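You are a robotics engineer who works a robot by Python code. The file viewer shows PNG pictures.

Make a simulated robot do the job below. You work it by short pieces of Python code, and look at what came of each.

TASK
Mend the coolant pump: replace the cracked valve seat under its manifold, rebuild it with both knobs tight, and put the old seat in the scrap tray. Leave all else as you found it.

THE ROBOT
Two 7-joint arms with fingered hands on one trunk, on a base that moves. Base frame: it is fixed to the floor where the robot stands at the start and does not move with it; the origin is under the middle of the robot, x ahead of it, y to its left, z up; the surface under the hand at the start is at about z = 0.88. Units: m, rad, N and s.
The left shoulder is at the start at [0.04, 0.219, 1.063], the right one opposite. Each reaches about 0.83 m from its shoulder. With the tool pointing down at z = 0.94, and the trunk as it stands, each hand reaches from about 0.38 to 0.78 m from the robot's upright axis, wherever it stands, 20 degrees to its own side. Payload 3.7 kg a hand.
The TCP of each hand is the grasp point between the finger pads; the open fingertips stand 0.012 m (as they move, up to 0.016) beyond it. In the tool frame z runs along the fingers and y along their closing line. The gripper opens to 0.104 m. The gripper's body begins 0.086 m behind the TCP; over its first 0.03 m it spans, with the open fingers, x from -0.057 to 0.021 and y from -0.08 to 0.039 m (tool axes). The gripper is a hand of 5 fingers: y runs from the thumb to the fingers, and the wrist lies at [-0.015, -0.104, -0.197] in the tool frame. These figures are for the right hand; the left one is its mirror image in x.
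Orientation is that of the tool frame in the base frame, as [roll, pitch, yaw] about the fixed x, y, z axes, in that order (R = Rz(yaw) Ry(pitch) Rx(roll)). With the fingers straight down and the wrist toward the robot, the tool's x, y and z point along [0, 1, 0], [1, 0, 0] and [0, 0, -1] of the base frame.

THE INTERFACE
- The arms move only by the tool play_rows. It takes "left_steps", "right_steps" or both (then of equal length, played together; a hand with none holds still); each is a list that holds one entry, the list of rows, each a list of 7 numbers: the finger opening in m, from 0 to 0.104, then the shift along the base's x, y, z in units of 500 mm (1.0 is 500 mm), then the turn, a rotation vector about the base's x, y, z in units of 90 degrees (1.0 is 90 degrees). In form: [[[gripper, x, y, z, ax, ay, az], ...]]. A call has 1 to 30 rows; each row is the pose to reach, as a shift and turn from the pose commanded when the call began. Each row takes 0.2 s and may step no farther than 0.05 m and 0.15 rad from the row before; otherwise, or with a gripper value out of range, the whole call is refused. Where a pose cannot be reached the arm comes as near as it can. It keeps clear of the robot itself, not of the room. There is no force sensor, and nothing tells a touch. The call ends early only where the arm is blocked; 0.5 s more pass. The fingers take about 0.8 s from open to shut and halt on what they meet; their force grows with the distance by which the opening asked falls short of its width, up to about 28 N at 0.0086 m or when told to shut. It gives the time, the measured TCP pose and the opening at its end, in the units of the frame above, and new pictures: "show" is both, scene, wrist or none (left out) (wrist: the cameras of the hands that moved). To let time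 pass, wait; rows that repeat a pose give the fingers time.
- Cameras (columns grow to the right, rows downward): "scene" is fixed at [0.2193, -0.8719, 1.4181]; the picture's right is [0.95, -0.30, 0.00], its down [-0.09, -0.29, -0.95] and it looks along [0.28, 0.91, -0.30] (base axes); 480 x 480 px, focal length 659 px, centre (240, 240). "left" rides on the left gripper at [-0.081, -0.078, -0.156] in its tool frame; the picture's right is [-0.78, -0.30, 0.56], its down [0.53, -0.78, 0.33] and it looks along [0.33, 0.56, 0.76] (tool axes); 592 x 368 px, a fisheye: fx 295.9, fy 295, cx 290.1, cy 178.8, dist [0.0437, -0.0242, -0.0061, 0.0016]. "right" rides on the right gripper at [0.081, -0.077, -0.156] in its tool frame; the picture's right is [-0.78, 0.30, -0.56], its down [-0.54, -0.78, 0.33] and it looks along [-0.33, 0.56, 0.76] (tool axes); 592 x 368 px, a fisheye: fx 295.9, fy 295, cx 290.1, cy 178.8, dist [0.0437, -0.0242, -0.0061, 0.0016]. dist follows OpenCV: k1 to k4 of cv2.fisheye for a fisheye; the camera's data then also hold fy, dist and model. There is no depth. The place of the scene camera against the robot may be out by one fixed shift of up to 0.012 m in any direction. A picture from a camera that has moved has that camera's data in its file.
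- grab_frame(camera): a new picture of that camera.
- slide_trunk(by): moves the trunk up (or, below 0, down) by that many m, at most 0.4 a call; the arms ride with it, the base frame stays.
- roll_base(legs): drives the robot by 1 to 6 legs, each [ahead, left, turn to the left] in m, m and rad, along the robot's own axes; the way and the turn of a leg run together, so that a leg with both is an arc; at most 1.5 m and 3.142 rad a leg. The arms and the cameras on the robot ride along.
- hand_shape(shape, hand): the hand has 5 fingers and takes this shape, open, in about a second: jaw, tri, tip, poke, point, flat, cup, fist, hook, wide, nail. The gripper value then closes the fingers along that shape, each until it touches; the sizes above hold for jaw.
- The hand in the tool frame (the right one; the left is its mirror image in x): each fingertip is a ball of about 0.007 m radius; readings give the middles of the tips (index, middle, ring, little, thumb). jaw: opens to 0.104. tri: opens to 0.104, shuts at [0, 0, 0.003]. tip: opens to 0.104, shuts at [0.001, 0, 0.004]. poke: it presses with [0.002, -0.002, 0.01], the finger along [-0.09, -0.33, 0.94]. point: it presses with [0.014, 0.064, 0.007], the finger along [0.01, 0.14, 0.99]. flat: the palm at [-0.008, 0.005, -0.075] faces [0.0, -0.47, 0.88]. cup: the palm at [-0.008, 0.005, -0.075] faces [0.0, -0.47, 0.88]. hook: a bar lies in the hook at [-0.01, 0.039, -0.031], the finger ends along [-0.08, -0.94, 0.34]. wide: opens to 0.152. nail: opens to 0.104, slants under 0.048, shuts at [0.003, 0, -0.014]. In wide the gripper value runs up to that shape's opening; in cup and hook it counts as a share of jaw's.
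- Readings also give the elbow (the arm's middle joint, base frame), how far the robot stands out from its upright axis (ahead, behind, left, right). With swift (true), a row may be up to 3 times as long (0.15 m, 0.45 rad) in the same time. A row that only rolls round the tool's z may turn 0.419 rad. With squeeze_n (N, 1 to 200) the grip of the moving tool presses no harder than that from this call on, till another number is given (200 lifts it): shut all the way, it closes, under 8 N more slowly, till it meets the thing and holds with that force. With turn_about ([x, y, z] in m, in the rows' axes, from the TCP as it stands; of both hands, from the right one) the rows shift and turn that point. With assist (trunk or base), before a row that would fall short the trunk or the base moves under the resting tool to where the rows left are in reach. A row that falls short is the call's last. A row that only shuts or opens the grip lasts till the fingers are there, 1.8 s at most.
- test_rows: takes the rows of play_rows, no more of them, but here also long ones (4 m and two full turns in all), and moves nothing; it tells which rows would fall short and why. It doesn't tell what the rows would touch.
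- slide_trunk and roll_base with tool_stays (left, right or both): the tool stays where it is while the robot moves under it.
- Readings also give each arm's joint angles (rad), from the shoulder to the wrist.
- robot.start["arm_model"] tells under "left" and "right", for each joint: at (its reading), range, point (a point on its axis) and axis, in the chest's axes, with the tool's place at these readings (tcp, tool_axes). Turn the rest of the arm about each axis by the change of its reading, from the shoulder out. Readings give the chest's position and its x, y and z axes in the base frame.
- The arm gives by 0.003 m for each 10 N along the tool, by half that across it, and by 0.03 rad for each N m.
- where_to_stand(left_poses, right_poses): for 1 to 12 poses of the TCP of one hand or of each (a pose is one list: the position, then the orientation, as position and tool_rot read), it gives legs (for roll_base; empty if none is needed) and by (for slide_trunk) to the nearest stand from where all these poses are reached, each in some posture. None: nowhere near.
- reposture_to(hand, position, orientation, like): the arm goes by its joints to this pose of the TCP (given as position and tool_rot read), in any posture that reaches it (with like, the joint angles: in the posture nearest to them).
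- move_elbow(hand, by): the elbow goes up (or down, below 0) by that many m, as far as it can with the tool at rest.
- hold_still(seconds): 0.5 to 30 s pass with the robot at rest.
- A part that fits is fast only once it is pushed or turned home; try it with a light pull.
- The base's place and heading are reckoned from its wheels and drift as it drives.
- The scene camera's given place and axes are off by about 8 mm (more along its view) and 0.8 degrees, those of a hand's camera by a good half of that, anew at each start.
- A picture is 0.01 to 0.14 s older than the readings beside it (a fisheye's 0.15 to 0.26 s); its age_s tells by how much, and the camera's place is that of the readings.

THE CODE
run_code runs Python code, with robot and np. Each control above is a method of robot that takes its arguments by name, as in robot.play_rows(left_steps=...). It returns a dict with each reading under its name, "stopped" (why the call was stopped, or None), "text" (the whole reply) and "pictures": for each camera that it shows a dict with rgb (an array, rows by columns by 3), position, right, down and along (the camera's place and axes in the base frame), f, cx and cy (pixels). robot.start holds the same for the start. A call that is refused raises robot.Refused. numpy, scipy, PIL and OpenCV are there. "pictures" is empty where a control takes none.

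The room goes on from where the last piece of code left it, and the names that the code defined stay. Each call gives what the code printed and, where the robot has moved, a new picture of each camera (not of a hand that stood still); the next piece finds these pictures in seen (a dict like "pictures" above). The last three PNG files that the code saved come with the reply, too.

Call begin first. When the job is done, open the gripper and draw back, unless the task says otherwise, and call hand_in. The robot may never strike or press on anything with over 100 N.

Request:
begin()

```text
The code runs in /workdir/runs/start0.
clock: 0.0
left_position: [0.2939, 0.3741, 1.2402]
left_tool_rot: [3.141, 0.002, 1.571]
left_finger_gap: 0.1036
left_shape: jaw
left_fingertips: [[-0.006, 0.0576, 0.0027], [0.0103, 0.0592, 0.0041], [0.0282, 0.0597, -0.0003], [0.0431, 0.0575, -0.019], [0.0003, -0.0589, 0.0023]]
left_joint angles: [0.398, 2.204, 0.438, 1.676, 2.192, -1.621, 0.34]
left_elbow: [-0.0189, 0.4716, 1.25]
right_position: [0.4242, 0.0339, 1.2682]
right_tool_rot: [-3.141, 0.0, 1.569]
right_finger_gap: 0.1036
right_shape: jaw
right_fingertips: [[0.0064, 0.0581, 0.0036], [-0.0118, 0.0593, 0.0044], [-0.0278, 0.0588, 0.0001], [-0.0436, 0.057, -0.019], [-0.0001, -0.0594, 0.0023]]
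right_joint angles: [2.571, 0.066, -1.635, 1.075, -1.239, 1.702, -2.121]
right_elbow: [0.2131, -0.218, 1.3293]
trunk travel left (down, up): [-0.3, 0.171]
robot x, y, heading: [-0.0005, -0.0012, 0.004]
stands out: [0.5, 0.399, 0.548, 0.285]
chest position: [0.0009, 0.0023, 1.0616]
chest axes: [[1.0, 0.0, 0.0], [0.0, 1.0, -0.0019], [0.0, 0.0019, 1.0]]
at 0 s; pictures: scene, right, left
```

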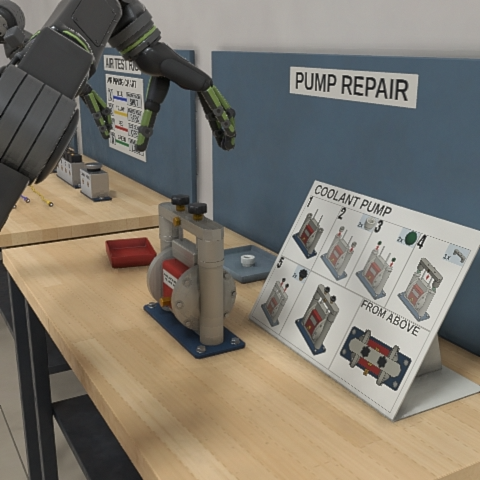

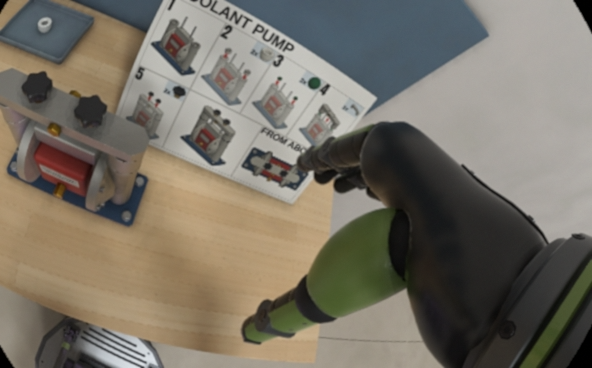

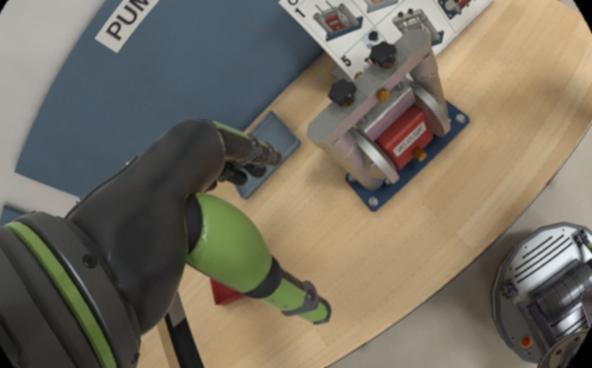

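```python
from PIL import Image
import cv2, json
st=robot.start
print(st.keys())
P=st['pictures']
for k,v in P.items():
    print(k,{a:(b if a!='rgb' else b.shape) for a,b in v.items()})
def save(img,name,box=None,s=3):
    if box: img=img[box[1]:box[3],box[0]:box[2]]
    img=cv2.resize(img,None,fx=s,fy=s,interpolation=cv2.INTER_CUBIC)
    Image.fromarray(img).save(name)
save(P['scene']['rgb'],'a.png',(240,170,480,430),4)
save(P['scene']['rgb'],'b.png',(90,180,290,370),5)
save(P['right']['rgb'],'c.png',(0,0,400,240),3)
print(st['arm_model'])
```

```text
dict_keys(['stopped', 'text', 'clock', 'left_position', 'left_tool_rot', 'left_finger_gap', 'left_shape', 'left_fingertips', 'left_joint angles', 'left_elbow', 'right_position', 'right_tool_rot', 'right_finger_gap', 'right_shape', 'right_fingertips', 'right_joint angles', 'right_elbow', 'trunk travel left (down, up)', 'robot x, y, heading', 'stands out', 'chest position', 'chest axes', 'pictures', 'arm_model'])
scene {'position': array([ 0.2193, -0.8719,  1.4181]), 'right': array([ 0.9545, -0.2982,  0.    ]), 'down': array([-0.0892, -0.2854, -0.9542]), 'along': array([ 0.2846,  0.9108, -0.299 ]), 'f': 659.4, 'cx': 240.0, 'cy': 240.0, 'age_s': 0.045, 'rgb': (480, 480, 3)}
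right {'position': array([0.3465, 0.1156, 1.4256]), 'right': array([ 0.2957, -0.777 ,  0.5557]), 'down': array([-0.778 , -0.5334, -0.3318]), 'along': array([ 0.5543, -0.3342, -0.7623]), 'f': 295.9, 'cx': 290.1, 'cy': 178.8, 'fy': 295.0, 'dist': array([ 0.0437, -0.0242, -0.0061,  0.0016]), 'model': 'fisheye', 'age_s': 0.244, 'rgb': (368, 592, 3)}
left {'position': array([0.2162, 0.2921, 1.3957]), 'right': array([-0.2951, -0.7774, -0.5555]), 'down': array([-0.777 ,  0.5335, -0.3339]), 'along': array([ 0.556 ,  0.3331, -0.7616]), 'f': 295.9, 'cx': 290.1, 'cy': 178.8, 'fy': 295.0, 'dist': array([ 0.0437, -0.0242, -0.0061,  0.0016]), 'model': 'fisheye', 'age_s': 0.184, 'rgb': (368, 592, 3)}
{'left': {'at': [0.39863, 2.20383, 0.43843, 1.67499, 2.19266, -1.62054, 0.34069], 'range': [[-1.15192, 2.96706], [-0.40143, 2.56563], [-2.56563, 2.56563], [0.03491, 2.51327], [-2.86234, 2.86234], [-2.00713, 2.00713], [-3.00197, 3.00197]], 'point': [[0.04, 0.1486, 0.0009], [0.04, 0.2171, 0.001], [0.0181, 0.2937, 0.053], [-0.0188, 0.4675, 0.1878], [0.0457, 0.4516, 0.2568], [0.1894, 0.3849, 0.3774], [0.2225, 0.385, 0.3335]], 'axis': [[0.0, -1.0, -0.0019], [0.9216, -0.0007, 0.3882], [0.2297, -0.8052, -0.5468], [0.6746, 0.5367, -0.5069], [-0.7217, 0.3348, -0.6059], [-0.2666, -0.9422, -0.2031], [-0.6021, -0.0017, 0.7984]], 'slides': [False, False, False, False, False, False, False], 'tcp': [0.2939, 0.3703, 0.1802], 'tool_axes': [[-0.0002, 1.0, 0.002], [1.0, 0.0002, 0.0004], [0.0004, 0.002, -1.0]]}, 'right': {'at': [2.57087, 0.06685, -1.6359, 1.07495, -1.23849, 1.70222, -2.1211], 'range': [[-1.15192, 2.96706], [-0.40143, 2.56563], [-2.56563, 2.56563], [0.03491, 2.51327], [-2.86234, 2.86234], [-2.00713, 2.00713], [-3.00197, 3.00197]], 'point': [[0.04, -0.1526, 0.0003], [0.04, -0.2212, 0.0002], [0.0913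, -0.2277, 0.0801], [0.2128, -0.223, 0.2669], [0.2529, -0.1546, 0.3208], [0.3199, 0.0132, 0.4043], [0.3529, 0.0134, 0.3604]], 'axis': [[0.0, -1.0, -0.0019], [0.8416, 0.001, -0.5402], [0.539, -0.0684, 0.8395], [-0.8374, 0.0639, 0.5428], [0.3363, 0.8431, 0.4196], [-0.6804, 0.5256, -0.5107], [0.6014, 0.0022, -0.799]], 'slides': [False, False, False, False, False, False, False], 'tcp': [0.4242, 0.0288, 0.2071], 'tool_axes': [[0.0011, 1.0, 0.0037], [1.0, -0.0011, -0.0005], [-0.0005, 0.0037, -1.0]]}}
at 0 s; pictures: a.png, b.png, c.png
```

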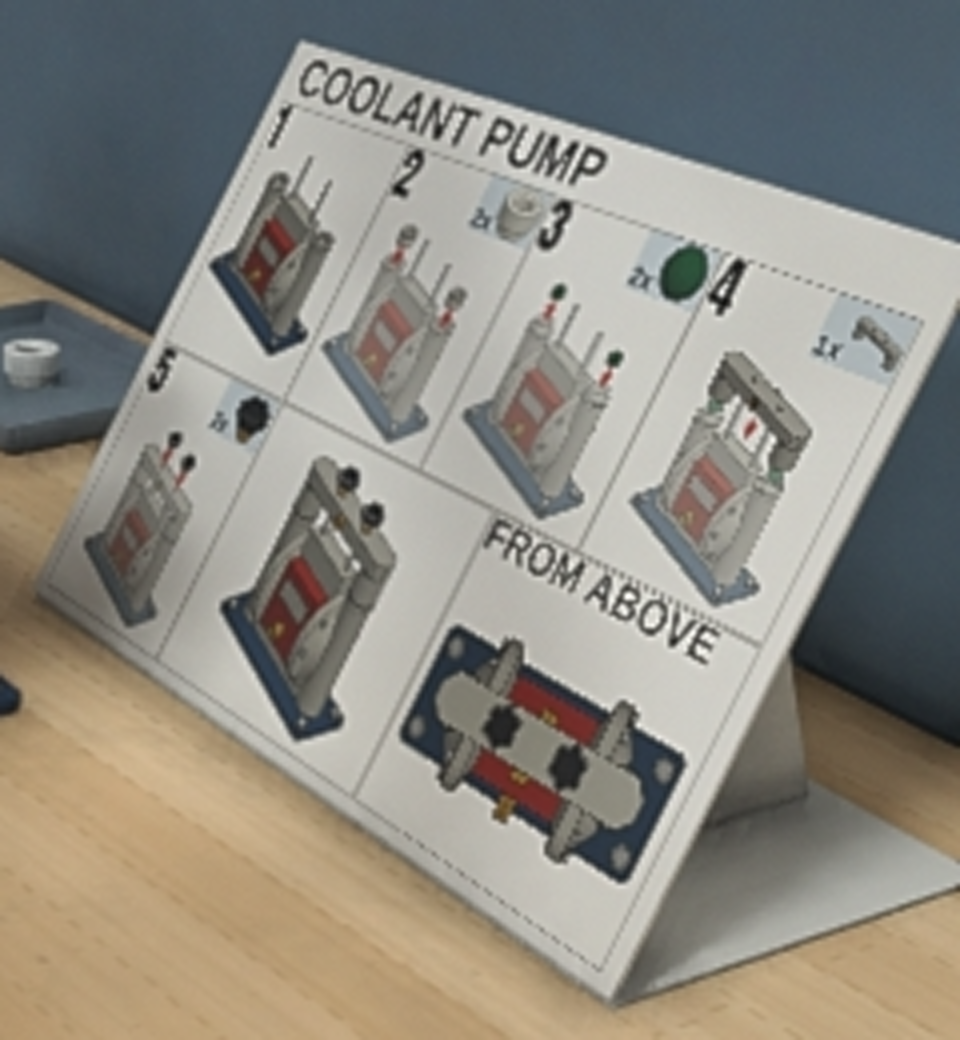

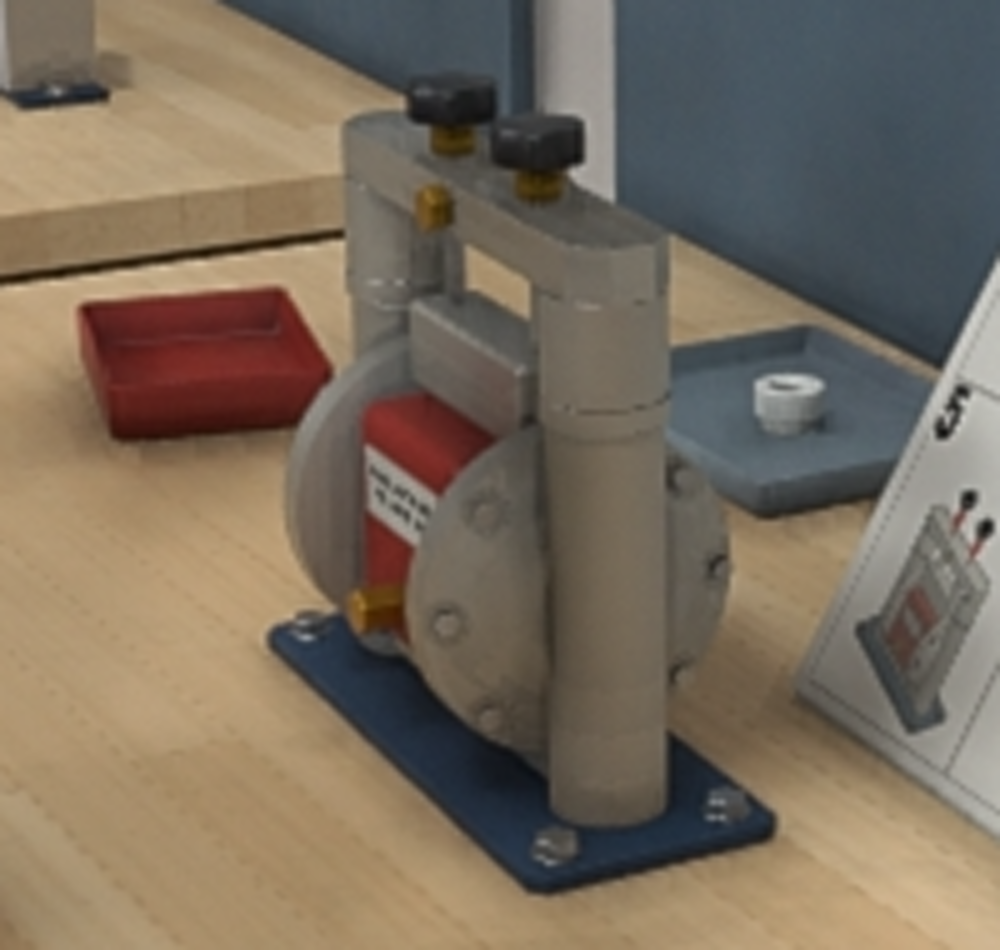

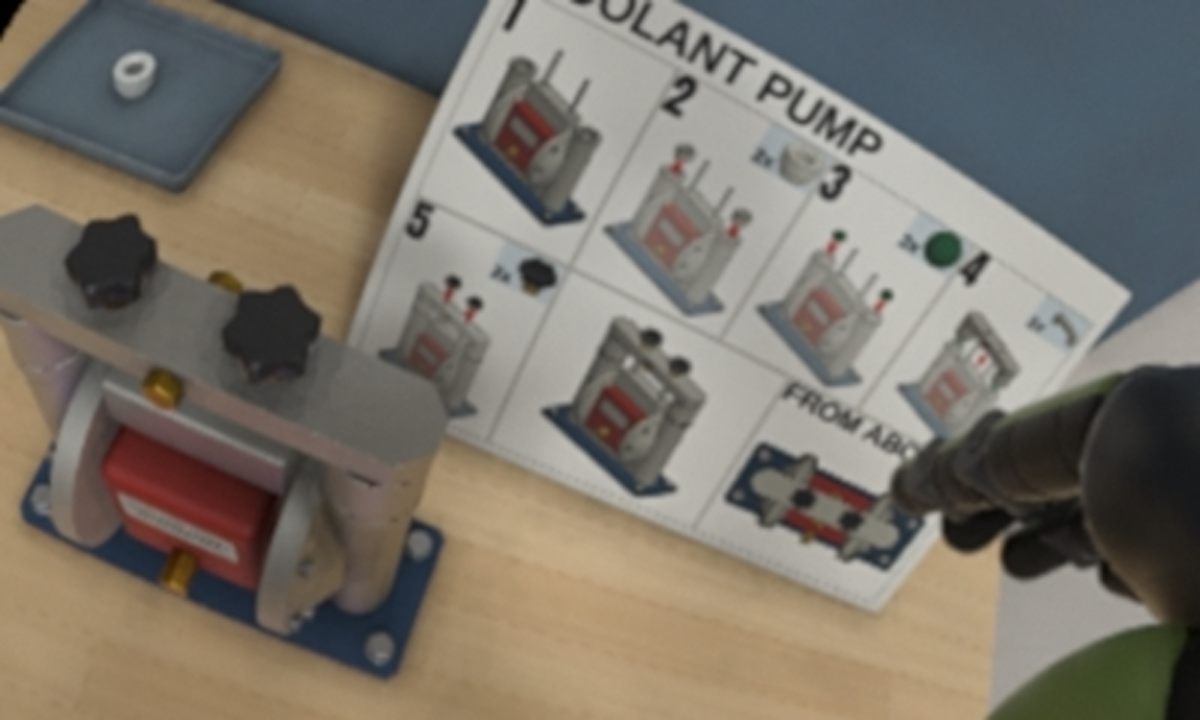

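```python
from scipy.spatial.transform import Rotation as Ro
np.set_printoptions(precision=4,suppress=True,linewidth=160)
def ray(c,u,v):
    if c.get('model')=='fisheye':
        x=(u-c['cx'])/c['f']; y=(v-c['cy'])/c['fy']
        td=np.hypot(x,y); k=c['dist']; t=td
        for _ in range(20):
            t=td/(1+k[0]*t**2+k[1]*t**4+k[2]*t**6+k[3]*t**8)
        d=np.array([x/td*np.sin(t),y/td*np.sin(t),np.cos(t)]) if td>1e-9 else np.array([0,0,1.])
    else:
        d=np.array([(u-c['cx'])/c['f'],(v-c['cy'])/c['f'],1.])
    w=d[0]*np.array(c['right'])+d[1]*np.array(c['down'])+d[2]*np.array(c['along'])
    return np.array(c['position'],float),w/np.linalg.norm(w)
def proj(c,p):
    p=np.atleast_2d(np.array(p,float))-c['position']
    x=p@np.array(c['right']);y=p@np.array(c['down']);z=p@np.array(c['along'])
    if c.get('model')=='fisheye':
        r=np.hypot(x,y);t=np.arctan2(r,z);k=c['dist']
        td=t*(1+k[0]*t**2+k[1]*t**4+k[2]*t**6+k[3]*t**8)
        o=np.stack([c['cx']+c['f']*td*x/np.maximum(r,1e-9),c['cy']+c['fy']*td*y/np.maximum(r,1e-9)],1)
    else:
        o=np.stack([c['cx']+c['f']*x/z,c['cy']+c['f']*y/z],1)
    return o[0] if len(o)==1 else o
def tri(obs):
    A=np.zeros((3,3));b=np.zeros(3);rs=[]
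    for c,u,v in obs:
        o,d=ray(c,u,v);M=np.eye(3)-np.outer(d,d);A+=M;b+=M@o;rs.append((o,M))
    p=np.linalg.solve(A,b)
    return p,[round(float(np.linalg.norm(M@(p-o))),4) for o,M in rs]
def onz(c,u,v,z):
    o,d=ray(c,u,v);return o+d*(z-o[2])/d[2]
S,R_,L_=P['scene'],P['right'],P['left']
print('knobL',tri([(S,180.5,197),(R_,37,85),(L_,343,90)]))
print('knobR',tri([(S,198,205.5),(R_,91,108),(L_,384,53)]))
print('knobL',tri([(R_,37,85),(L_,343,90)]))
print('knobR',tri([(R_,91,108),(L_,384,53)]))
print('seat',tri([(S,248,256.5),(R_,44.5,22.5)]))
print('bolt FR',tri([(S,201,349),(R_,126.5,216),(L_,460,118)]))
print('bolt FL',tri([(S,151.5,305),(R_,14,166),(L_,374,202)]))
for uv in [(106,240),(146,238),(156,254),(111,257)]:
    print('red',onz(S,*uv,0.905))
for uv in [(4,262),(200,480),(0,250),(160,228),(480,393),(395,420),(250,319)]:
    print('tab',uv,onz(S,*uv,0.88))
save(L_['rgb'],'a.png',(180,0,500,330),3)
```

```text
knobL (array([0.4722, 0.3013, 1.1307]), [0.0038, 0.0023, 0.0028])
knobR (array([0.4881, 0.2313, 1.1289]), [0.0026, 0.0024, 0.0011])
knobL (array([0.4706, 0.3   , 1.1363]), [0.0005, 0.0005])
knobR (array([0.4886, 0.2312, 1.1305]), [0.0013, 0.0013])
seat (array([0.6953, 0.5733, 0.9017]), [0.0045, 0.0045])
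bolt FR (array([0.4714, 0.1488, 0.8916]), [0.0055, 0.0027, 0.0076])
bolt FL (array([0.4247, 0.3729, 0.8916]), [0.0072, 0.0023, 0.0072])
red [0.3748 0.7951 0.905 ]
red [0.4771 0.7815 0.905 ]
red [0.4782 0.6432 0.905 ]
red [0.3708 0.6531 0.905 ]
tab (4, 262) [0.1217 0.7676 0.88  ]
tab (200, 480) [ 0.381 -0.185  0.88 ]
tab (0, 250) [0.1092 0.8704 0.88  ]
tab (160, 228) [0.5449 0.9473 0.88  ]
tab (480, 393) [ 0.8514 -0.1108  0.88  ]
tab (395, 420) [ 0.6854 -0.1382  0.88  ]
tab (250, 319) [0.5948 0.2635 0.88  ]
at 0 s; pictures: a.png
```

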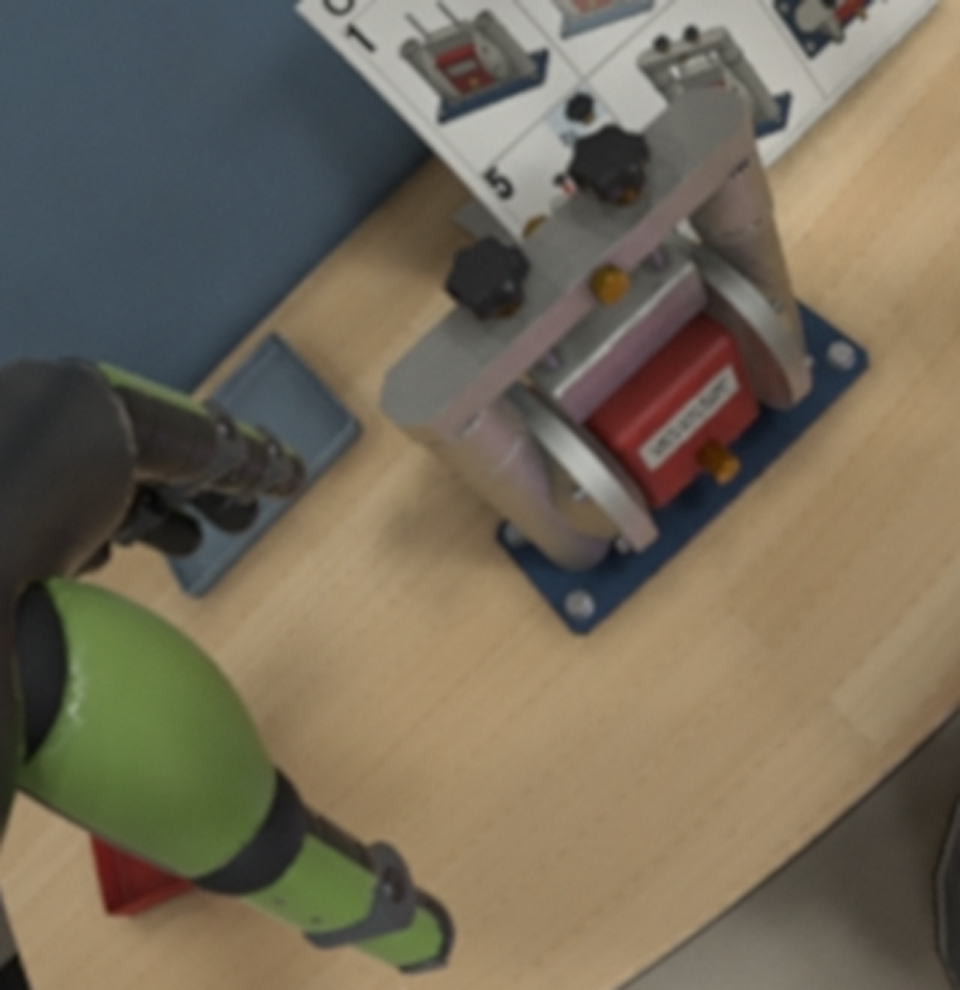

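```python
import time
last=dict(robot.start)
def upd(r):
    global last
    last=r
    return r
def pose(h,r=None):
    r=r or last
    return np.array(r[h+'_position'],float),Ro.from_euler('xyz',r[h+'_tool_rot'])
def Rdown(yaw_deg):
    # yaw 0: tool y along base +x (wrist toward robot)
    return Ro.from_euler('z',yaw_deg,degrees=True)*Ro.from_matrix(np.array([[0,1,0],[1,0,0],[0,0,-1.]]).T)
def P6(p,R): return list(map(float,p))+list(map(float,R.as_euler('xyz')))
print(Rdown(0).as_euler('xyz'))
kL=np.array([0.471,0.300,1.133]);kR=np.array([0.488,0.231,1.131])
print(robot.where_to_stand(left_poses=[P6([0.695,0.573,0.90],Rdown(13)),P6([0.42,0.72,0.93],Rdown(13)),P6(kL,Rdown(13)),P6(kR,Rdown(13))]))
print(robot.where_to_stand(right_poses=[P6(kL,Rdown(a)) for a in (-30,13,60,100)]+[P6(kR,Rdown(a)) for a in (-30,13,60,100)]))
print(robot.where_to_stand(left_poses=[P6(kL,Rdown(a)) for a in (-90,-30,13,60)]+[P6(kR,Rdown(a)) for a in (-90,-30,13,60)]))
print([m for m in dir(robot) if not m.startswith('_')])
```

```text
[3.1416 0.     1.5708]
{'stopped': None, 'text': 'legs: [[0.15, 0.075, 0.0]]\nby: 0.0', 'legs': [[0.15, 0.075, 0.0]], 'by': 0.0, 'pictures': {}}
{'stopped': None, 'text': 'legs: [[0.15, 0.15, 0.0]]\nby: 0.1', 'legs': [[0.15, 0.15, 0.0]], 'by': 0.1, 'pictures': {}}
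{'stopped': None, 'text': 'legs: [[0.075, 0.0, 0.0]]\nby: 0.0', 'legs': [[0.075, 0.0, 0.0]], 'by': 0.0, 'pictures': {}}
['Refused', 'start']
at 0 s; pictures: scene
```

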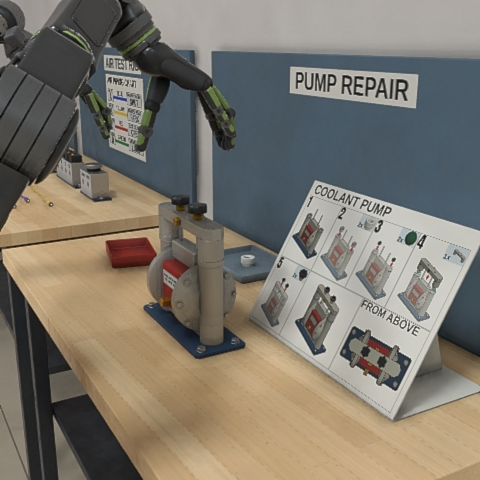

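```python
from scipy.optimize import least_squares
AM=robot.start['arm_model']
def fk(h,q,full=False):
    m=AM[h];R=np.eye(3);t=np.zeros(3);pts=[]
    for i in range(7):
        a=np.array(m['axis'][i]);a=a/np.linalg.norm(a);p=np.array(m['point'][i])
        pts.append(R@p+t)
        Ri=Ro.from_rotvec(a*(q[i]-m['at'][i])).as_matrix()
        t=R@(p-Ri@p)+t;R=R@Ri
    T=np.array(m['tool_axes']).T
    if full: return R@np.array(m['tcp'])+t,R@T,pts
    return R@np.array(m['tcp'])+t,R@T
def ik(h,p,Rm,q0,w=0.002,margin=0.05):
    rg=np.array(AM[h]['range']);lo=rg[:,0]+margin;hi=rg[:,1]-margin
    q0=np.clip(q0,lo+1e-4,hi-1e-4)
    def f(q):
        pp,RR=fk(h,q)
        return np.r_[pp-p,0.2*Ro.from_matrix(RR@Rm.T).as_rotvec(),w*(q-q0)]
    s=least_squares(f,q0,bounds=(lo,hi),max_nfev=60)
    return s.x,np.linalg.norm(s.fun[:6])
for uv in [(330,368),(440,290),(520,215),(560,172),(592,132)]:
    print('edge L',onz(L_,*uv,0.88))
for uv in [(0,287),(100,327),(200,353),(318,362),(330,240)]:
    print('edge R',onz(R_,*uv,0.88))
for uv in [(4,262),(60,358),(135,478),(2,249),(80,238),(155,229)]:
    print('edge S',onz(S,*uv,0.88))
for z in (0.1,0.2,0.3):
    print(z,[onz(L_,*uv,z)[:2] for uv in [(494,290),(510,250),(545,225),(585,228),(505,340)]])
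    print(z,[onz(R_,*uv,z)[:2] for uv in [(36,360),(65,316),(120,327),(160,355)]])
save(L_['rgb'],'a.png',(440,180,592,368),4)
save(S['rgb'],'b.png',(0,230,200,480),4)
```

```text
edge L [0.1862 0.5778 0.88  ]
edge L [0.2382 0.3399 0.88  ]
edge L [0.2746 0.1636 0.88  ]
edge L [0.2914 0.0577 0.88  ]
edge L [ 0.3073 -0.0515  0.88  ]
edge R [0.2373 0.2862 0.88  ]
edge R [0.2768 0.0999 0.88  ]
edge R [ 0.309  -0.0801  0.88  ]
edge R [ 0.3679 -0.3468  0.88  ]
edge R [ 0.6572 -0.2838  0.88  ]
edge S [0.1217 0.7676 0.88  ]
edge S [0.2286 0.2062 0.88  ]
edge S [ 0.3033 -0.1566  0.88  ]
edge S [0.1139 0.8777 0.88  ]
edge S [0.3161 0.9163 0.88  ]
edge S [0.5292 0.9415 0.88  ]
0.1 [array([0.1603, 0.2156]), array([0.2656, 0.0818]), array([ 0.2661, -0.1017]), array([ 0.1469, -0.2543]), array([-0.0477,  0.2584])]
0.1 [array([-0.1023,  0.2692]), array([0.143 , 0.2258]), array([0.2176, 0.0028]), array([ 0.1792, -0.1977])]
0.2 [array([0.1646, 0.2215]), array([0.2618, 0.098 ]), array([ 0.2622, -0.0713]), array([ 0.1523, -0.2122]), array([-0.0273,  0.261 ])]
0.2 [array([-0.0684,  0.2576]), array([0.1584, 0.2175]), array([0.2273, 0.0113]), array([ 0.1918, -0.174 ])]
0.3 [array([0.169 , 0.2274]), array([0.258 , 0.1143]), array([ 0.2584, -0.0409]), array([ 0.1576, -0.17  ]), array([-0.007 ,  0.2636])]
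0.3 [array([-0.0346,  0.246 ]), array([0.1737, 0.2092]), array([0.237 , 0.0198]), array([ 0.2044, -0.1504])]
at 0 s; pictures: a.png, b.png
```

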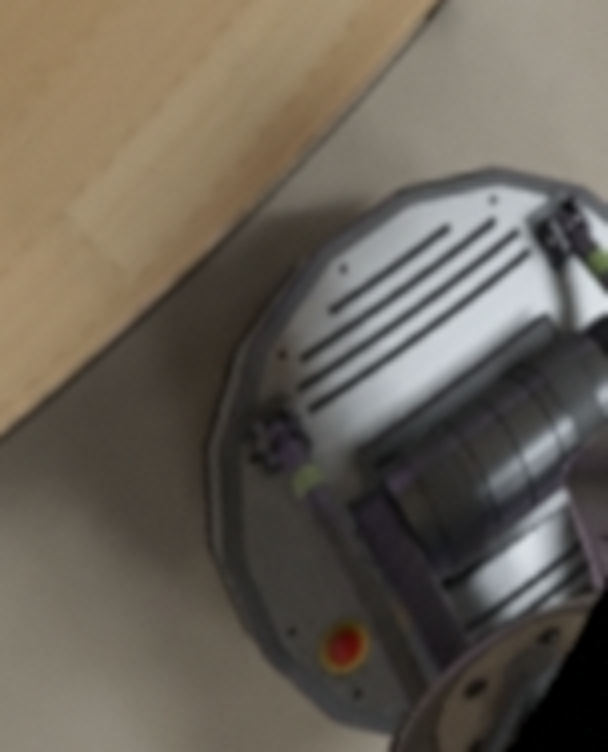

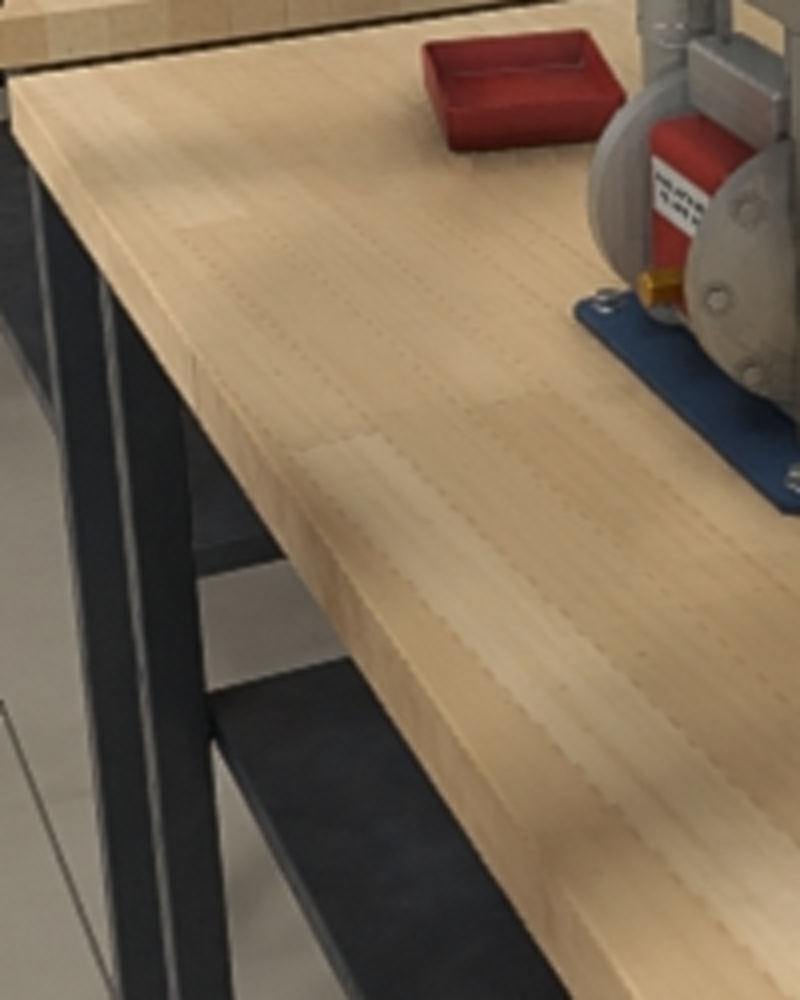

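```python
th=np.radians(11.2);U=np.array([np.cos(th),np.sin(th),0]);V=np.array([-np.sin(th),np.cos(th),0])
def onplane(c,u,v,n,d0):
    o,d=ray(c,u,v);return o+d*(d0-o@n)/(d@n)
for uv in [(53,405),(88,396),(40,330),(28,330),(55,478),(42,478)]:
    p=onplane(S,*uv,V,0.79);print(uv,p@U,p[2])
def sweep(h,p,a0,q0,step=10):
    q=q0
    for _ in range(3): q,e=ik(h,p,Rdown(a0).as_matrix(),q)
    if e>0.003: return None
    out=[]
    for s in (-1,1):
        qq=q.copy();a=a0
        while abs(a-a0)<200:
            q2,e=ik(h,p,Rdown(a+s*step).as_matrix(),qq)
            if e>0.002 or np.abs(q2-qq).max()>0.6:break
            qq=q2;a+=s*step
        out.append(a)
    return out
qL=np.array(AM['left']['at']);qR=np.array(AM['right']['at'])
for dz in (0.05,0.16):
  for x in (0.47,0.52):
    for y in (0.25,0.15,0.05,-0.05,-0.15):
        p=np.array([x,y,1.125-1.0616-dz])
        print(dz,x,y,'L',sweep('left',p,-20,qL),'R',sweep('right',p,20,qR))
```

```text
(53, 405) 0.3640483995927675 0.4184267757179244
(88, 396) 0.46438895907143185 0.4186605267318879
(40, 330) 0.3489568770705015 0.6532766174962938
(28, 330) 0.3179744327474072 0.6602348252694696
(55, 478) 0.34980671713679096 0.18044752069755732
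(42, 478) 0.31361845333205296 0.19359609475761652
0.05 0.47 0.25 L [-120, 70] R None
0.05 0.47 0.15 L [-110, 20] R [-20, 60]
0.05 0.47 0.05 L None R [-70, 60]
0.05 0.47 -0.05 L None R [-100, 50]
0.05 0.47 -0.15 L None R [-110, 40]
0.05 0.52 0.25 L [-100, 60] R None
0.05 0.52 0.15 L [-80, 10] R [-10, 50]
0.05 0.52 0.05 L None R [-60, 50]
0.05 0.52 -0.05 L None R [-90, 40]
0.05 0.52 -0.15 L None R [-100, 40]
0.16 0.47 0.25 L [-140, 80] R None
0.16 0.47 0.15 L [-110, 30] R [-30, 60]
0.16 0.47 0.05 L None R [-80, 60]
0.16 0.47 -0.05 L None R [-140, 50]
0.16 0.47 -0.15 L None R [-180, 40]
0.16 0.52 0.25 L [-110, 60] R None
0.16 0.52 0.15 L [-90, 20] R [-20, 50]
0.16 0.52 0.05 L None R [-70, 50]
0.16 0.52 -0.05 L None R [-110, 50]
0.16 0.52 -0.15 L None R [-130, 40]
at 0 s; pictures: none, as the robot has not moved
```

```python
rng=np.random.default_rng(0)
def sols(h,p,Rm,n=14):
    rg=np.array(AM[h]['range']);out=[]
    for i in range(n):
        q=rng.uniform(rg[:,0],rg[:,1])
        for _ in range(2): q,e=ik(h,p,Rm,q)
        if e<0.002: out.append(q)
    return out
t0=time.time()
for (x,y,dz) in [(0.47,0.2,0.16),(0.47,0.05,0.16)]:
    p=np.array([x,y,1.125-1.0616-dz])
    for q in sols('left',p,Rdown(-20).as_matrix(),10):
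        print(x,y,dz,q.round(2),fk('left',q,True)[2][3].round(2),sweep('left',p,-20,q,15))
print(time.time()-t0)
```

```text
0.47 0.2 0.16 [-0.81  2.16  0.99  2.04 -1.6   0.94 -2.41] [0.19 0.47 0.12] [-35, 55]
0.47 0.2 0.16 [ 1.39  0.98 -0.99  2.04 -1.86  1.48 -2.5 ] [ 0.23  0.47 -0.02] [-35, 190]
0.47 0.2 0.16 [ 2.15  1.03 -1.93  2.04 -1.65  1.06 -2.42] [0.19 0.48 0.09] [-35, 190]
0.47 0.2 0.16 [ 0.97  0.59 -0.34  2.04  0.95 -1.96  0.41] [ 0.27  0.39 -0.14] [-200, 130]
0.47 0.05 0.16 [ 1.38  0.49 -1.    1.97  1.03 -1.72  0.91] [ 0.33  0.35 -0.04] [-185, 130]
0.47 0.05 0.16 [ 1.24  0.38 -0.81  1.97  0.9  -1.87  0.8 ] [ 0.33  0.32 -0.08] [-185, 130]
0.47 0.05 0.16 [ 1.16  0.3  -0.7   1.97  0.8  -1.96  0.72] [ 0.33  0.3  -0.11] [-185, 130]
0.47 0.05 0.16 [ 1.64  0.59 -1.31  1.97 -1.96  1.49 -2.12] [0.31 0.38 0.02] [-50, 145]
21.62088441848755
at 0 s; pictures: none, as the robot has not moved
```

```python
r=upd(robot.slide_trunk(by=0.14));print(r['stopped'])
r=upd(robot.roll_base(legs=[[0,0,0.192],[0.03,0.167,0]]));print(r['text'])
```

```text
None
clock: 5.2
left_position: [0.2173, 0.5978, 1.3799]
left_tool_rot: [3.141, 0.004, 1.763]
left_finger_gap: 0.1036
left_shape: jaw
left_fingertips: [[-0.006, 0.0576, 0.0027], [0.0103, 0.0592, 0.0041], [0.0282, 0.0597, -0.0003], [0.0431, 0.0575, -0.019], [0.0003, -0.0589, 0.0023]]
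left_joint angles: [0.398, 2.206, 0.436, 1.674, 2.196, -1.62, 0.34]
left_elbow: [-0.1103, 0.6265, 1.3918]
right_position: [0.4098, 0.2855, 1.4085]
right_tool_rot: [-3.14, 0.004, 1.761]
right_finger_gap: 0.1036
right_shape: jaw
right_fingertips: [[0.0064, 0.0581, 0.0036], [-0.0118, 0.0593, 0.0044], [-0.0278, 0.0588, 0.0001], [-0.0436, 0.057, -0.019], [-0.0001, -0.0594, 0.0023]]
right_joint angles: [2.571, 0.066, -1.637, 1.073, -1.237, 1.703, -2.124]
right_elbow: [0.2499, -0.0069, 1.4673]
trunk travel left (down, up): [-0.44, 0.032]
robot x, y, heading: [-0.0045, 0.171, 0.192]
stands out: [0.502, 0.316, 0.549, 0.283]
chest position: [-0.0009, 0.1745, 1.2021]
chest axes: [[0.9816, 0.1907, -0.0009], [-0.1907, 0.9816, -0.0032], [0.0002, 0.0033, 1.0]]
at 5 s; pictures: scene, right, left
```

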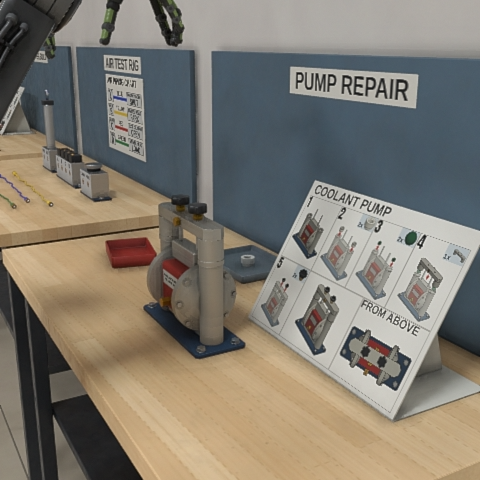

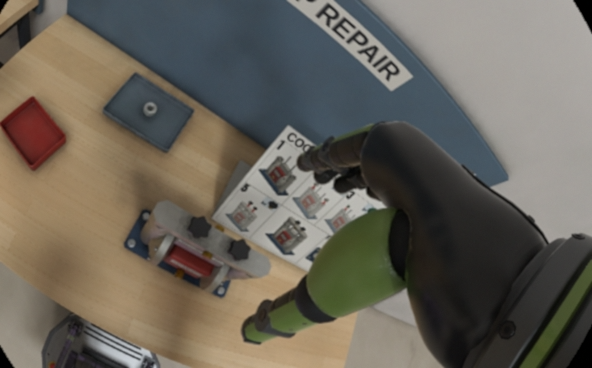

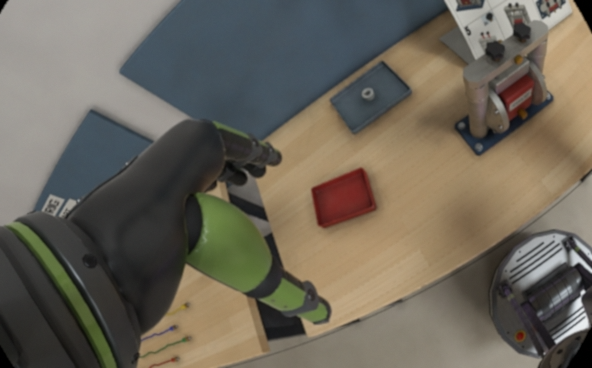

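```python
TH=11.2
def W(u,v,z): return u*U+v*V+np.array([0,0,z])
def UV(p): p=np.asarray(p);return np.array([p@U,p@V,p[2]])
def Rd(a=0,tilt=0,side=0):
    # a: yaw from bench normal; tilt>0: fingers lean away from the wrist side (about tool x)
    return Rdown(TH+a)*Ro.from_euler('x',-tilt,degrees=True)*Ro.from_euler('y',side,degrees=True)
cmd={h:pose(h) for h in('left','right')}
grip={'left':0.104,'right':0.104}
def sync(h): cmd[h]=pose(h)
def mkrows(h,wps,step=0.035,astep=0.12):
    p0,R0=cmd[h];rows=[];pp,Rp,gp=p0,R0,grip[h]
    for (p,R,g) in wps:
        p=pp if p is None else np.array(p,float);R=Rp if R is None else R;g=gp if g is None else g
        rv=(R*Rp.inv()).as_rotvec()
        n=max(1,int(np.ceil(np.linalg.norm(p-pp)/step-1e-6)),int(np.ceil(np.linalg.norm(rv)/astep-1e-6)))
        for i in range(1,n+1):
            rows.append((pp+(p-pp)*i/n,Ro.from_rotvec(rv*i/n)*Rp,g))
        pp,Rp,gp=p,R,g
    return rows
def enc(h,rows):
    p0,R0=cmd[h]
    return [[[float(g)]+list(map(float,(p-p0)/0.5))+list(map(float,(R*R0.inv()).as_rotvec()/(np.pi/2))) for p,R,g in rows]]
def go(h,wps,step=0.035,astep=0.12,quiet=False,**kw):
    rows=mkrows(h,wps,step,astep)
    while rows:
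        k=min(len(rows),24);ch,rows=rows[:k],rows[k:]
        r=upd(robot.play_rows(**{h+'_steps':enc(h,ch)},**kw))
        grip[h]=ch[-1][2]
        if r['stopped']:
            print('STOPPED',r['stopped']);sync(h);rep(h);return False
        cmd[h]=(ch[-1][0],ch[-1][1])
    if not quiet: rep(h)
    return True
def test(h,wps,step=0.05,astep=0.15):
    rows=mkrows(h,wps,step,astep)
    if len(rows)>30: rows=mkrows(h,wps,0.3,0.6)
    return robot.test_rows(**{h+'_steps':enc(h,rows)})['text']
def rep(h):
    p,R=pose(h);pc,Rc=cmd[h]
    print(h,'uvz',UV(p),'err mm',(UV(p-pc)*1000).round(1),'rot err deg',np.degrees((R*Rc.inv()).as_rotvec()).round(2),'gap',last[h+'_finger_gap'],'q',np.array(last[h+'_joint angles']).round(2),'t',last['clock'])
def repost(h,p,R,like=None):
    kw={} if like is None else {'like':list(map(float,like))}
    r=upd(robot.reposture_to(hand=h,position=list(map(float,p)),orientation=list(map(float,R.as_euler('xyz'))),**kw))
    cmd[h]=(np.array(p,float),R)
    if r['stopped']: print('STOPPED',r['stopped']);sync(h)
    rep(h)
def cam(c): return robot.grab_frame(camera=c)['pictures'][c]
print(Rd(0,20).as_matrix())
repost('right',W(0.45,-0.05,1.33),Rd(0),like=(1.38,0.49,1.0,1.97,-1.03,1.72,-0.91))
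repost('left',W(0.45,0.42,1.33),Rd(0),like=(1.38,0.49,-1.0,1.97,1.03,-1.72,0.91))
print(last['left_elbow'],last['right_elbow'])
```

```text
[[-0.1942  0.9218  0.3355]
 [ 0.981   0.1825  0.0664]
 [ 0.      0.342  -0.9397]]
right uvz [ 0.4504 -0.0495  1.3301] err mm [0.4 0.5 0.1] rot err deg [-0.22  0.22 -0.07] gap 0.1036 q [ 2.37  0.85 -1.47  1.73 -1.44  1.77 -2.25] t 8.0
Traceback (most recent call last):
  File "code8", line 51, in <module>
    repost('left',W(0.45,0.42,1.33),Rd(0),like=(1.38,0.49,-1.0,1.97,1.03,-1.72,0.91))
    ~~~~~~^^^^^^^^^^^^^^^^^^^^^^^^^^^^^^^^^^^^^^^^^^^^^^^^^^^^^^^^^^^^^^^^^^^^^^^^^^^
  File "code8", line 44, in repost
    r=upd(robot.reposture_to(hand=h,position=list(map(float,p)),orientation=list(map(float,R.as_euler('xyz'))),**kw))
          ~~~~~~~~~~~~~~~~~~^^^^^^^^^^^^^^^^^^^^^^^^^^^^^^^^^^^^^^^^^^^^^^^^^^^^^^^^^^^^^^^^^^^^^^^^^^^^^^^^^^^^^^^^
Refused: it found no way there; nothing moved
at 8 s; pictures: scene, right
```

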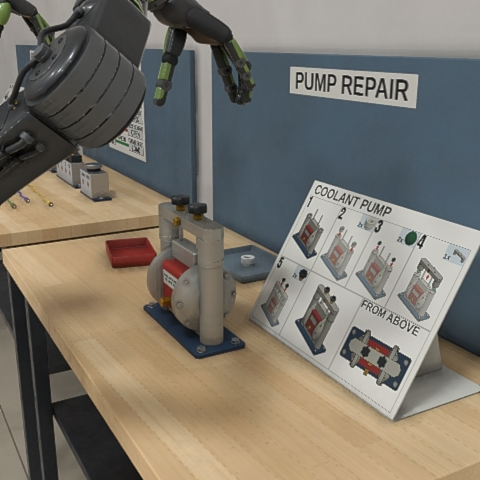

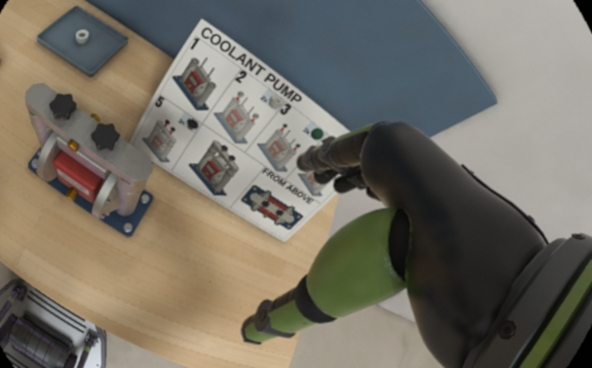

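```python
def tochest(p,R):
    C=np.array(last['chest axes']).T;c=np.array(last['chest position'])
    return C.T@(np.array(p)-c),C.T@R.as_matrix()
def ikw(h,p,R,q0,n=3,**kw):
    pc,Rc=tochest(p,R);q=np.array(q0,float)
    for _ in range(n): q,e=ik(h,pc,Rc,q,**kw)
    return q,e
qg=(1.38,0.49,-1.0,1.97,1.03,-1.72,0.91)
for h,v in(('left',0.42),('right',-0.05)):
    for z in (1.33,1.25,1.13):
        q,e=ikw(h,W(0.45,v,z),Rd(0),qg);print(h,z,q.round(2),round(e,4),fk(h,q,True)[2][3].round(2))
for h in('left','right'):
  for v in (0.13,0.2):
    pc,_=tochest(W(0.522,v,1.125),Rd(0))
    for q0 in (qg,last[h+'_joint angles']):
        print(h,v,sweep(h,pc,0,np.array(q0),15))
print(last['left_joint angles'],pose('left')[0])
```

```text
left 1.33 [ 2.1   0.89 -1.1   1.73  1.56 -1.96  0.82] 0.0 [0.22 0.45 0.12]
left 1.25 [ 1.75  0.96 -0.86  1.97  1.44 -1.96  0.9 ] 0.0 [0.23 0.47 0.05]
left 1.13 [ 1.33  1.09 -0.78  2.23  1.25 -1.76  0.96] 0.0 [ 0.2   0.49 -0.02]
right 1.33 [ 2.11  0.79 -1.11  1.73  1.56 -1.96  0.91] 0.0 [ 0.24 -0.44  0.13]
right 1.25 [ 1.8   0.86 -0.93  1.98  1.44 -1.96  1.  ] 0.0 [ 0.25 -0.45  0.06]
right 1.13 [ 1.36  0.94 -0.81  2.24  1.2  -1.86  1.05] 0.0 [ 0.24 -0.47 -0.03]
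left 0.13 [-135, 90]
left 0.13 None
left 0.2 [-150, 105]
left 0.2 None
right 0.13 [-105, 150]
right 0.13 [-105, 45]
right 0.2 [-75, 135]
right 0.2 [-75, 60]
[0.4, 2.204, 0.435, 1.669, 2.194, -1.621, 0.335] [0.2167 0.5948 1.3803]
at 8 s; pictures: none, as the robot has not moved
```

```python
for h,v in(('left',0.45),('right',-0.10)):
    p=W(0.42,v,1.25)
    q,e=ikw(h,p,Rd(0),qg,margin=0.12);print(q.round(2),e)
    try: repost(h,p,Rd(0),like=q)
    except robot.Refused as ex: print(h,ex)
print(last['left_elbow'],last['right_elbow'])
```

```text
[ 1.86  1.13 -0.97  2.04  1.56 -1.89  0.87] 2.0618545505404864e-08
left uvz [0.4205 0.4506 1.2501] err mm [0.5 0.6 0.1] rot err deg [-0.38  0.14 -0.19] gap 0.1037 q [ 1.81  1.12 -0.91  2.05  1.55 -1.91  0.87] t 11.9
[ 1.87  1.08 -0.99  2.06  1.56 -1.89  0.93] 1.7618598634110276e-08
right uvz [ 0.4221 -0.1008  1.2515] err mm [ 2.1 -0.8  1.5] rot err deg [ 0.16  0.07 -0.02] gap 0.1034 q [ 1.86  1.07 -0.95  2.05  1.56 -1.91  0.92] t 18.1
[0.0867, 0.6974, 1.2541] [0.2856, -0.2741, 1.2625]
at 18 s; pictures: scene, right, left
```

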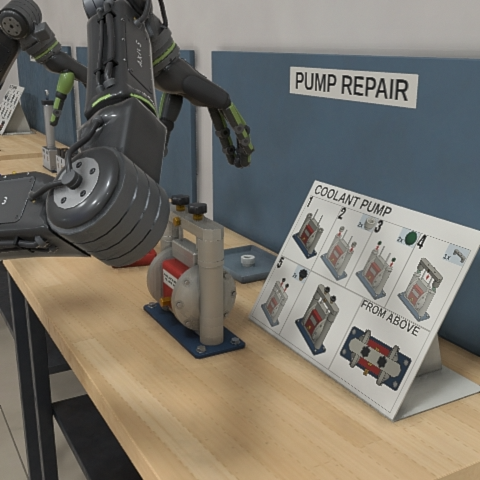

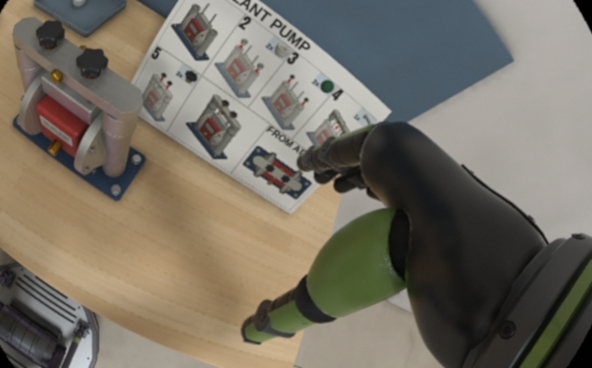

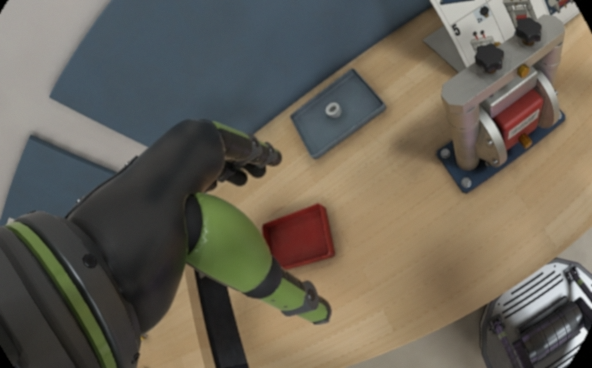

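```python
views=[]
def snap(c,tag=''):
    r=robot.grab_frame(camera=c);v=dict(r['pictures'][c]);v['cam']=c;v['tag']=tag
    views.append(v);return v
def settle(t=0.5): upd(robot.hold_still(seconds=t))
snap('left');snap('right');snap('scene')
for (u,v,z,a,t,s) in [(0.50,0.40,1.22,0,0,0),(0.52,0.33,1.22,-35,0,0),(0.55,0.36,1.20,-70,0,0),(0.50,0.28,1.22,-60,15,0),(0.45,0.26,1.22,-20,15,0),(0.48,0.22,1.22,15,10,0),(0.50,0.30,1.20,35,0,0),(0.45,0.36,1.12,0,20,0),(0.42,0.36,1.10,-30,35,0),(0.55,0.50,1.10,0,10,0)]:
    ok=go('left',[(W(u,v,z),Rd(a,t,s),None)])
    if not ok: break
    settle();snap('left')
def sheet(vs,name,n=3,s=0.75):
    ims=[cv2.resize(v['rgb'],(int(592*s),int(368*s)),interpolation=cv2.INTER_AREA) for v in vs]
    while len(ims)%n: ims.append(ims[0]*0)
    Image.fromarray(np.vstack([np.hstack(ims[i:i+n]) for i in range(0,len(ims),n)])).save(name)
sheet(views[3:],'a.png')
```

```text
left uvz [0.4986 0.4001 1.2209] err mm [-1.4  0.1  0.9] rot err deg [-0.01  0.03 -0.3 ] gap 0.1037 q [ 1.81  0.93 -1.12  1.9   1.38 -1.76  0.9 ] t 19.3
left uvz [0.5217 0.3298 1.2208] err mm [ 1.7 -0.2  0.8] rot err deg [ 0.26  0.17 -0.19] gap 0.1037 q [ 1.73  0.79 -1.04  1.72  1.56 -1.58  0.35] t 21.8
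left uvz [0.5504 0.3599 1.1993] err mm [ 0.4 -0.1 -0.7] rot err deg [-0.15  0.31 -0.15] gap 0.1037 q [ 1.61  0.73 -0.96  1.36  1.81 -1.65 -0.48] t 23.9
left uvz [0.4977 0.2785 1.222 ] err mm [-2.3 -1.5  2. ] rot err deg [0.09 0.   0.05] gap 0.1037 q [ 1.56  0.84 -0.91  1.82  1.75 -1.29 -0.  ] t 25.5
left uvz [0.4503 0.26   1.2204] err mm [ 0.3 -0.   0.4] rot err deg [ 0.19 -0.25  0.1 ] gap 0.1037 q [ 1.78  0.77 -1.06  2.23  1.27 -1.6   1.08] t 27.7
left uvz [0.4801 0.2211 1.2208] err mm [0.1 1.1 0.8] rot err deg [ 0.08 -0.03 -0.12] gap 0.1037 q [ 2.13  0.41 -1.49  1.93  1.34 -1.83  1.69] t 30.0
left uvz [0.4986 0.3009 1.2015] err mm [-1.4  0.9  1.5] rot err deg [-0.22 -0.1   0.11] gap 0.1037 q [ 2.23  0.52 -1.73  1.82  1.54 -1.79  1.8 ] t 31.7
left uvz [0.452  0.3575 1.1234] err mm [ 2.  -2.5  3.4] rot err deg [-0.57  0.79  1.18] gap 0.1037 q [ 2.14  1.07 -1.84  2.51  0.94 -1.4   1.55] t 33.8
left uvz [0.4524 0.3574 1.1238] err mm [32.4 -2.6 23.8] rot err deg [ 0.6  16.25 30.71] gap 0.1037 q [ 2.14  1.07 -1.84  2.51  0.94 -1.4   1.54] t 34.7
left uvz [0.5842 0.4964 1.123 ] err mm [34.2 -3.6 23. ] rot err deg [ 5.3  17.18 29.67] gap 0.1037 q [ 2.09  0.82 -1.94  1.58  1.3  -1.55  1.14] t 36.9
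at 37 s; pictures: scene, left, a.png
```

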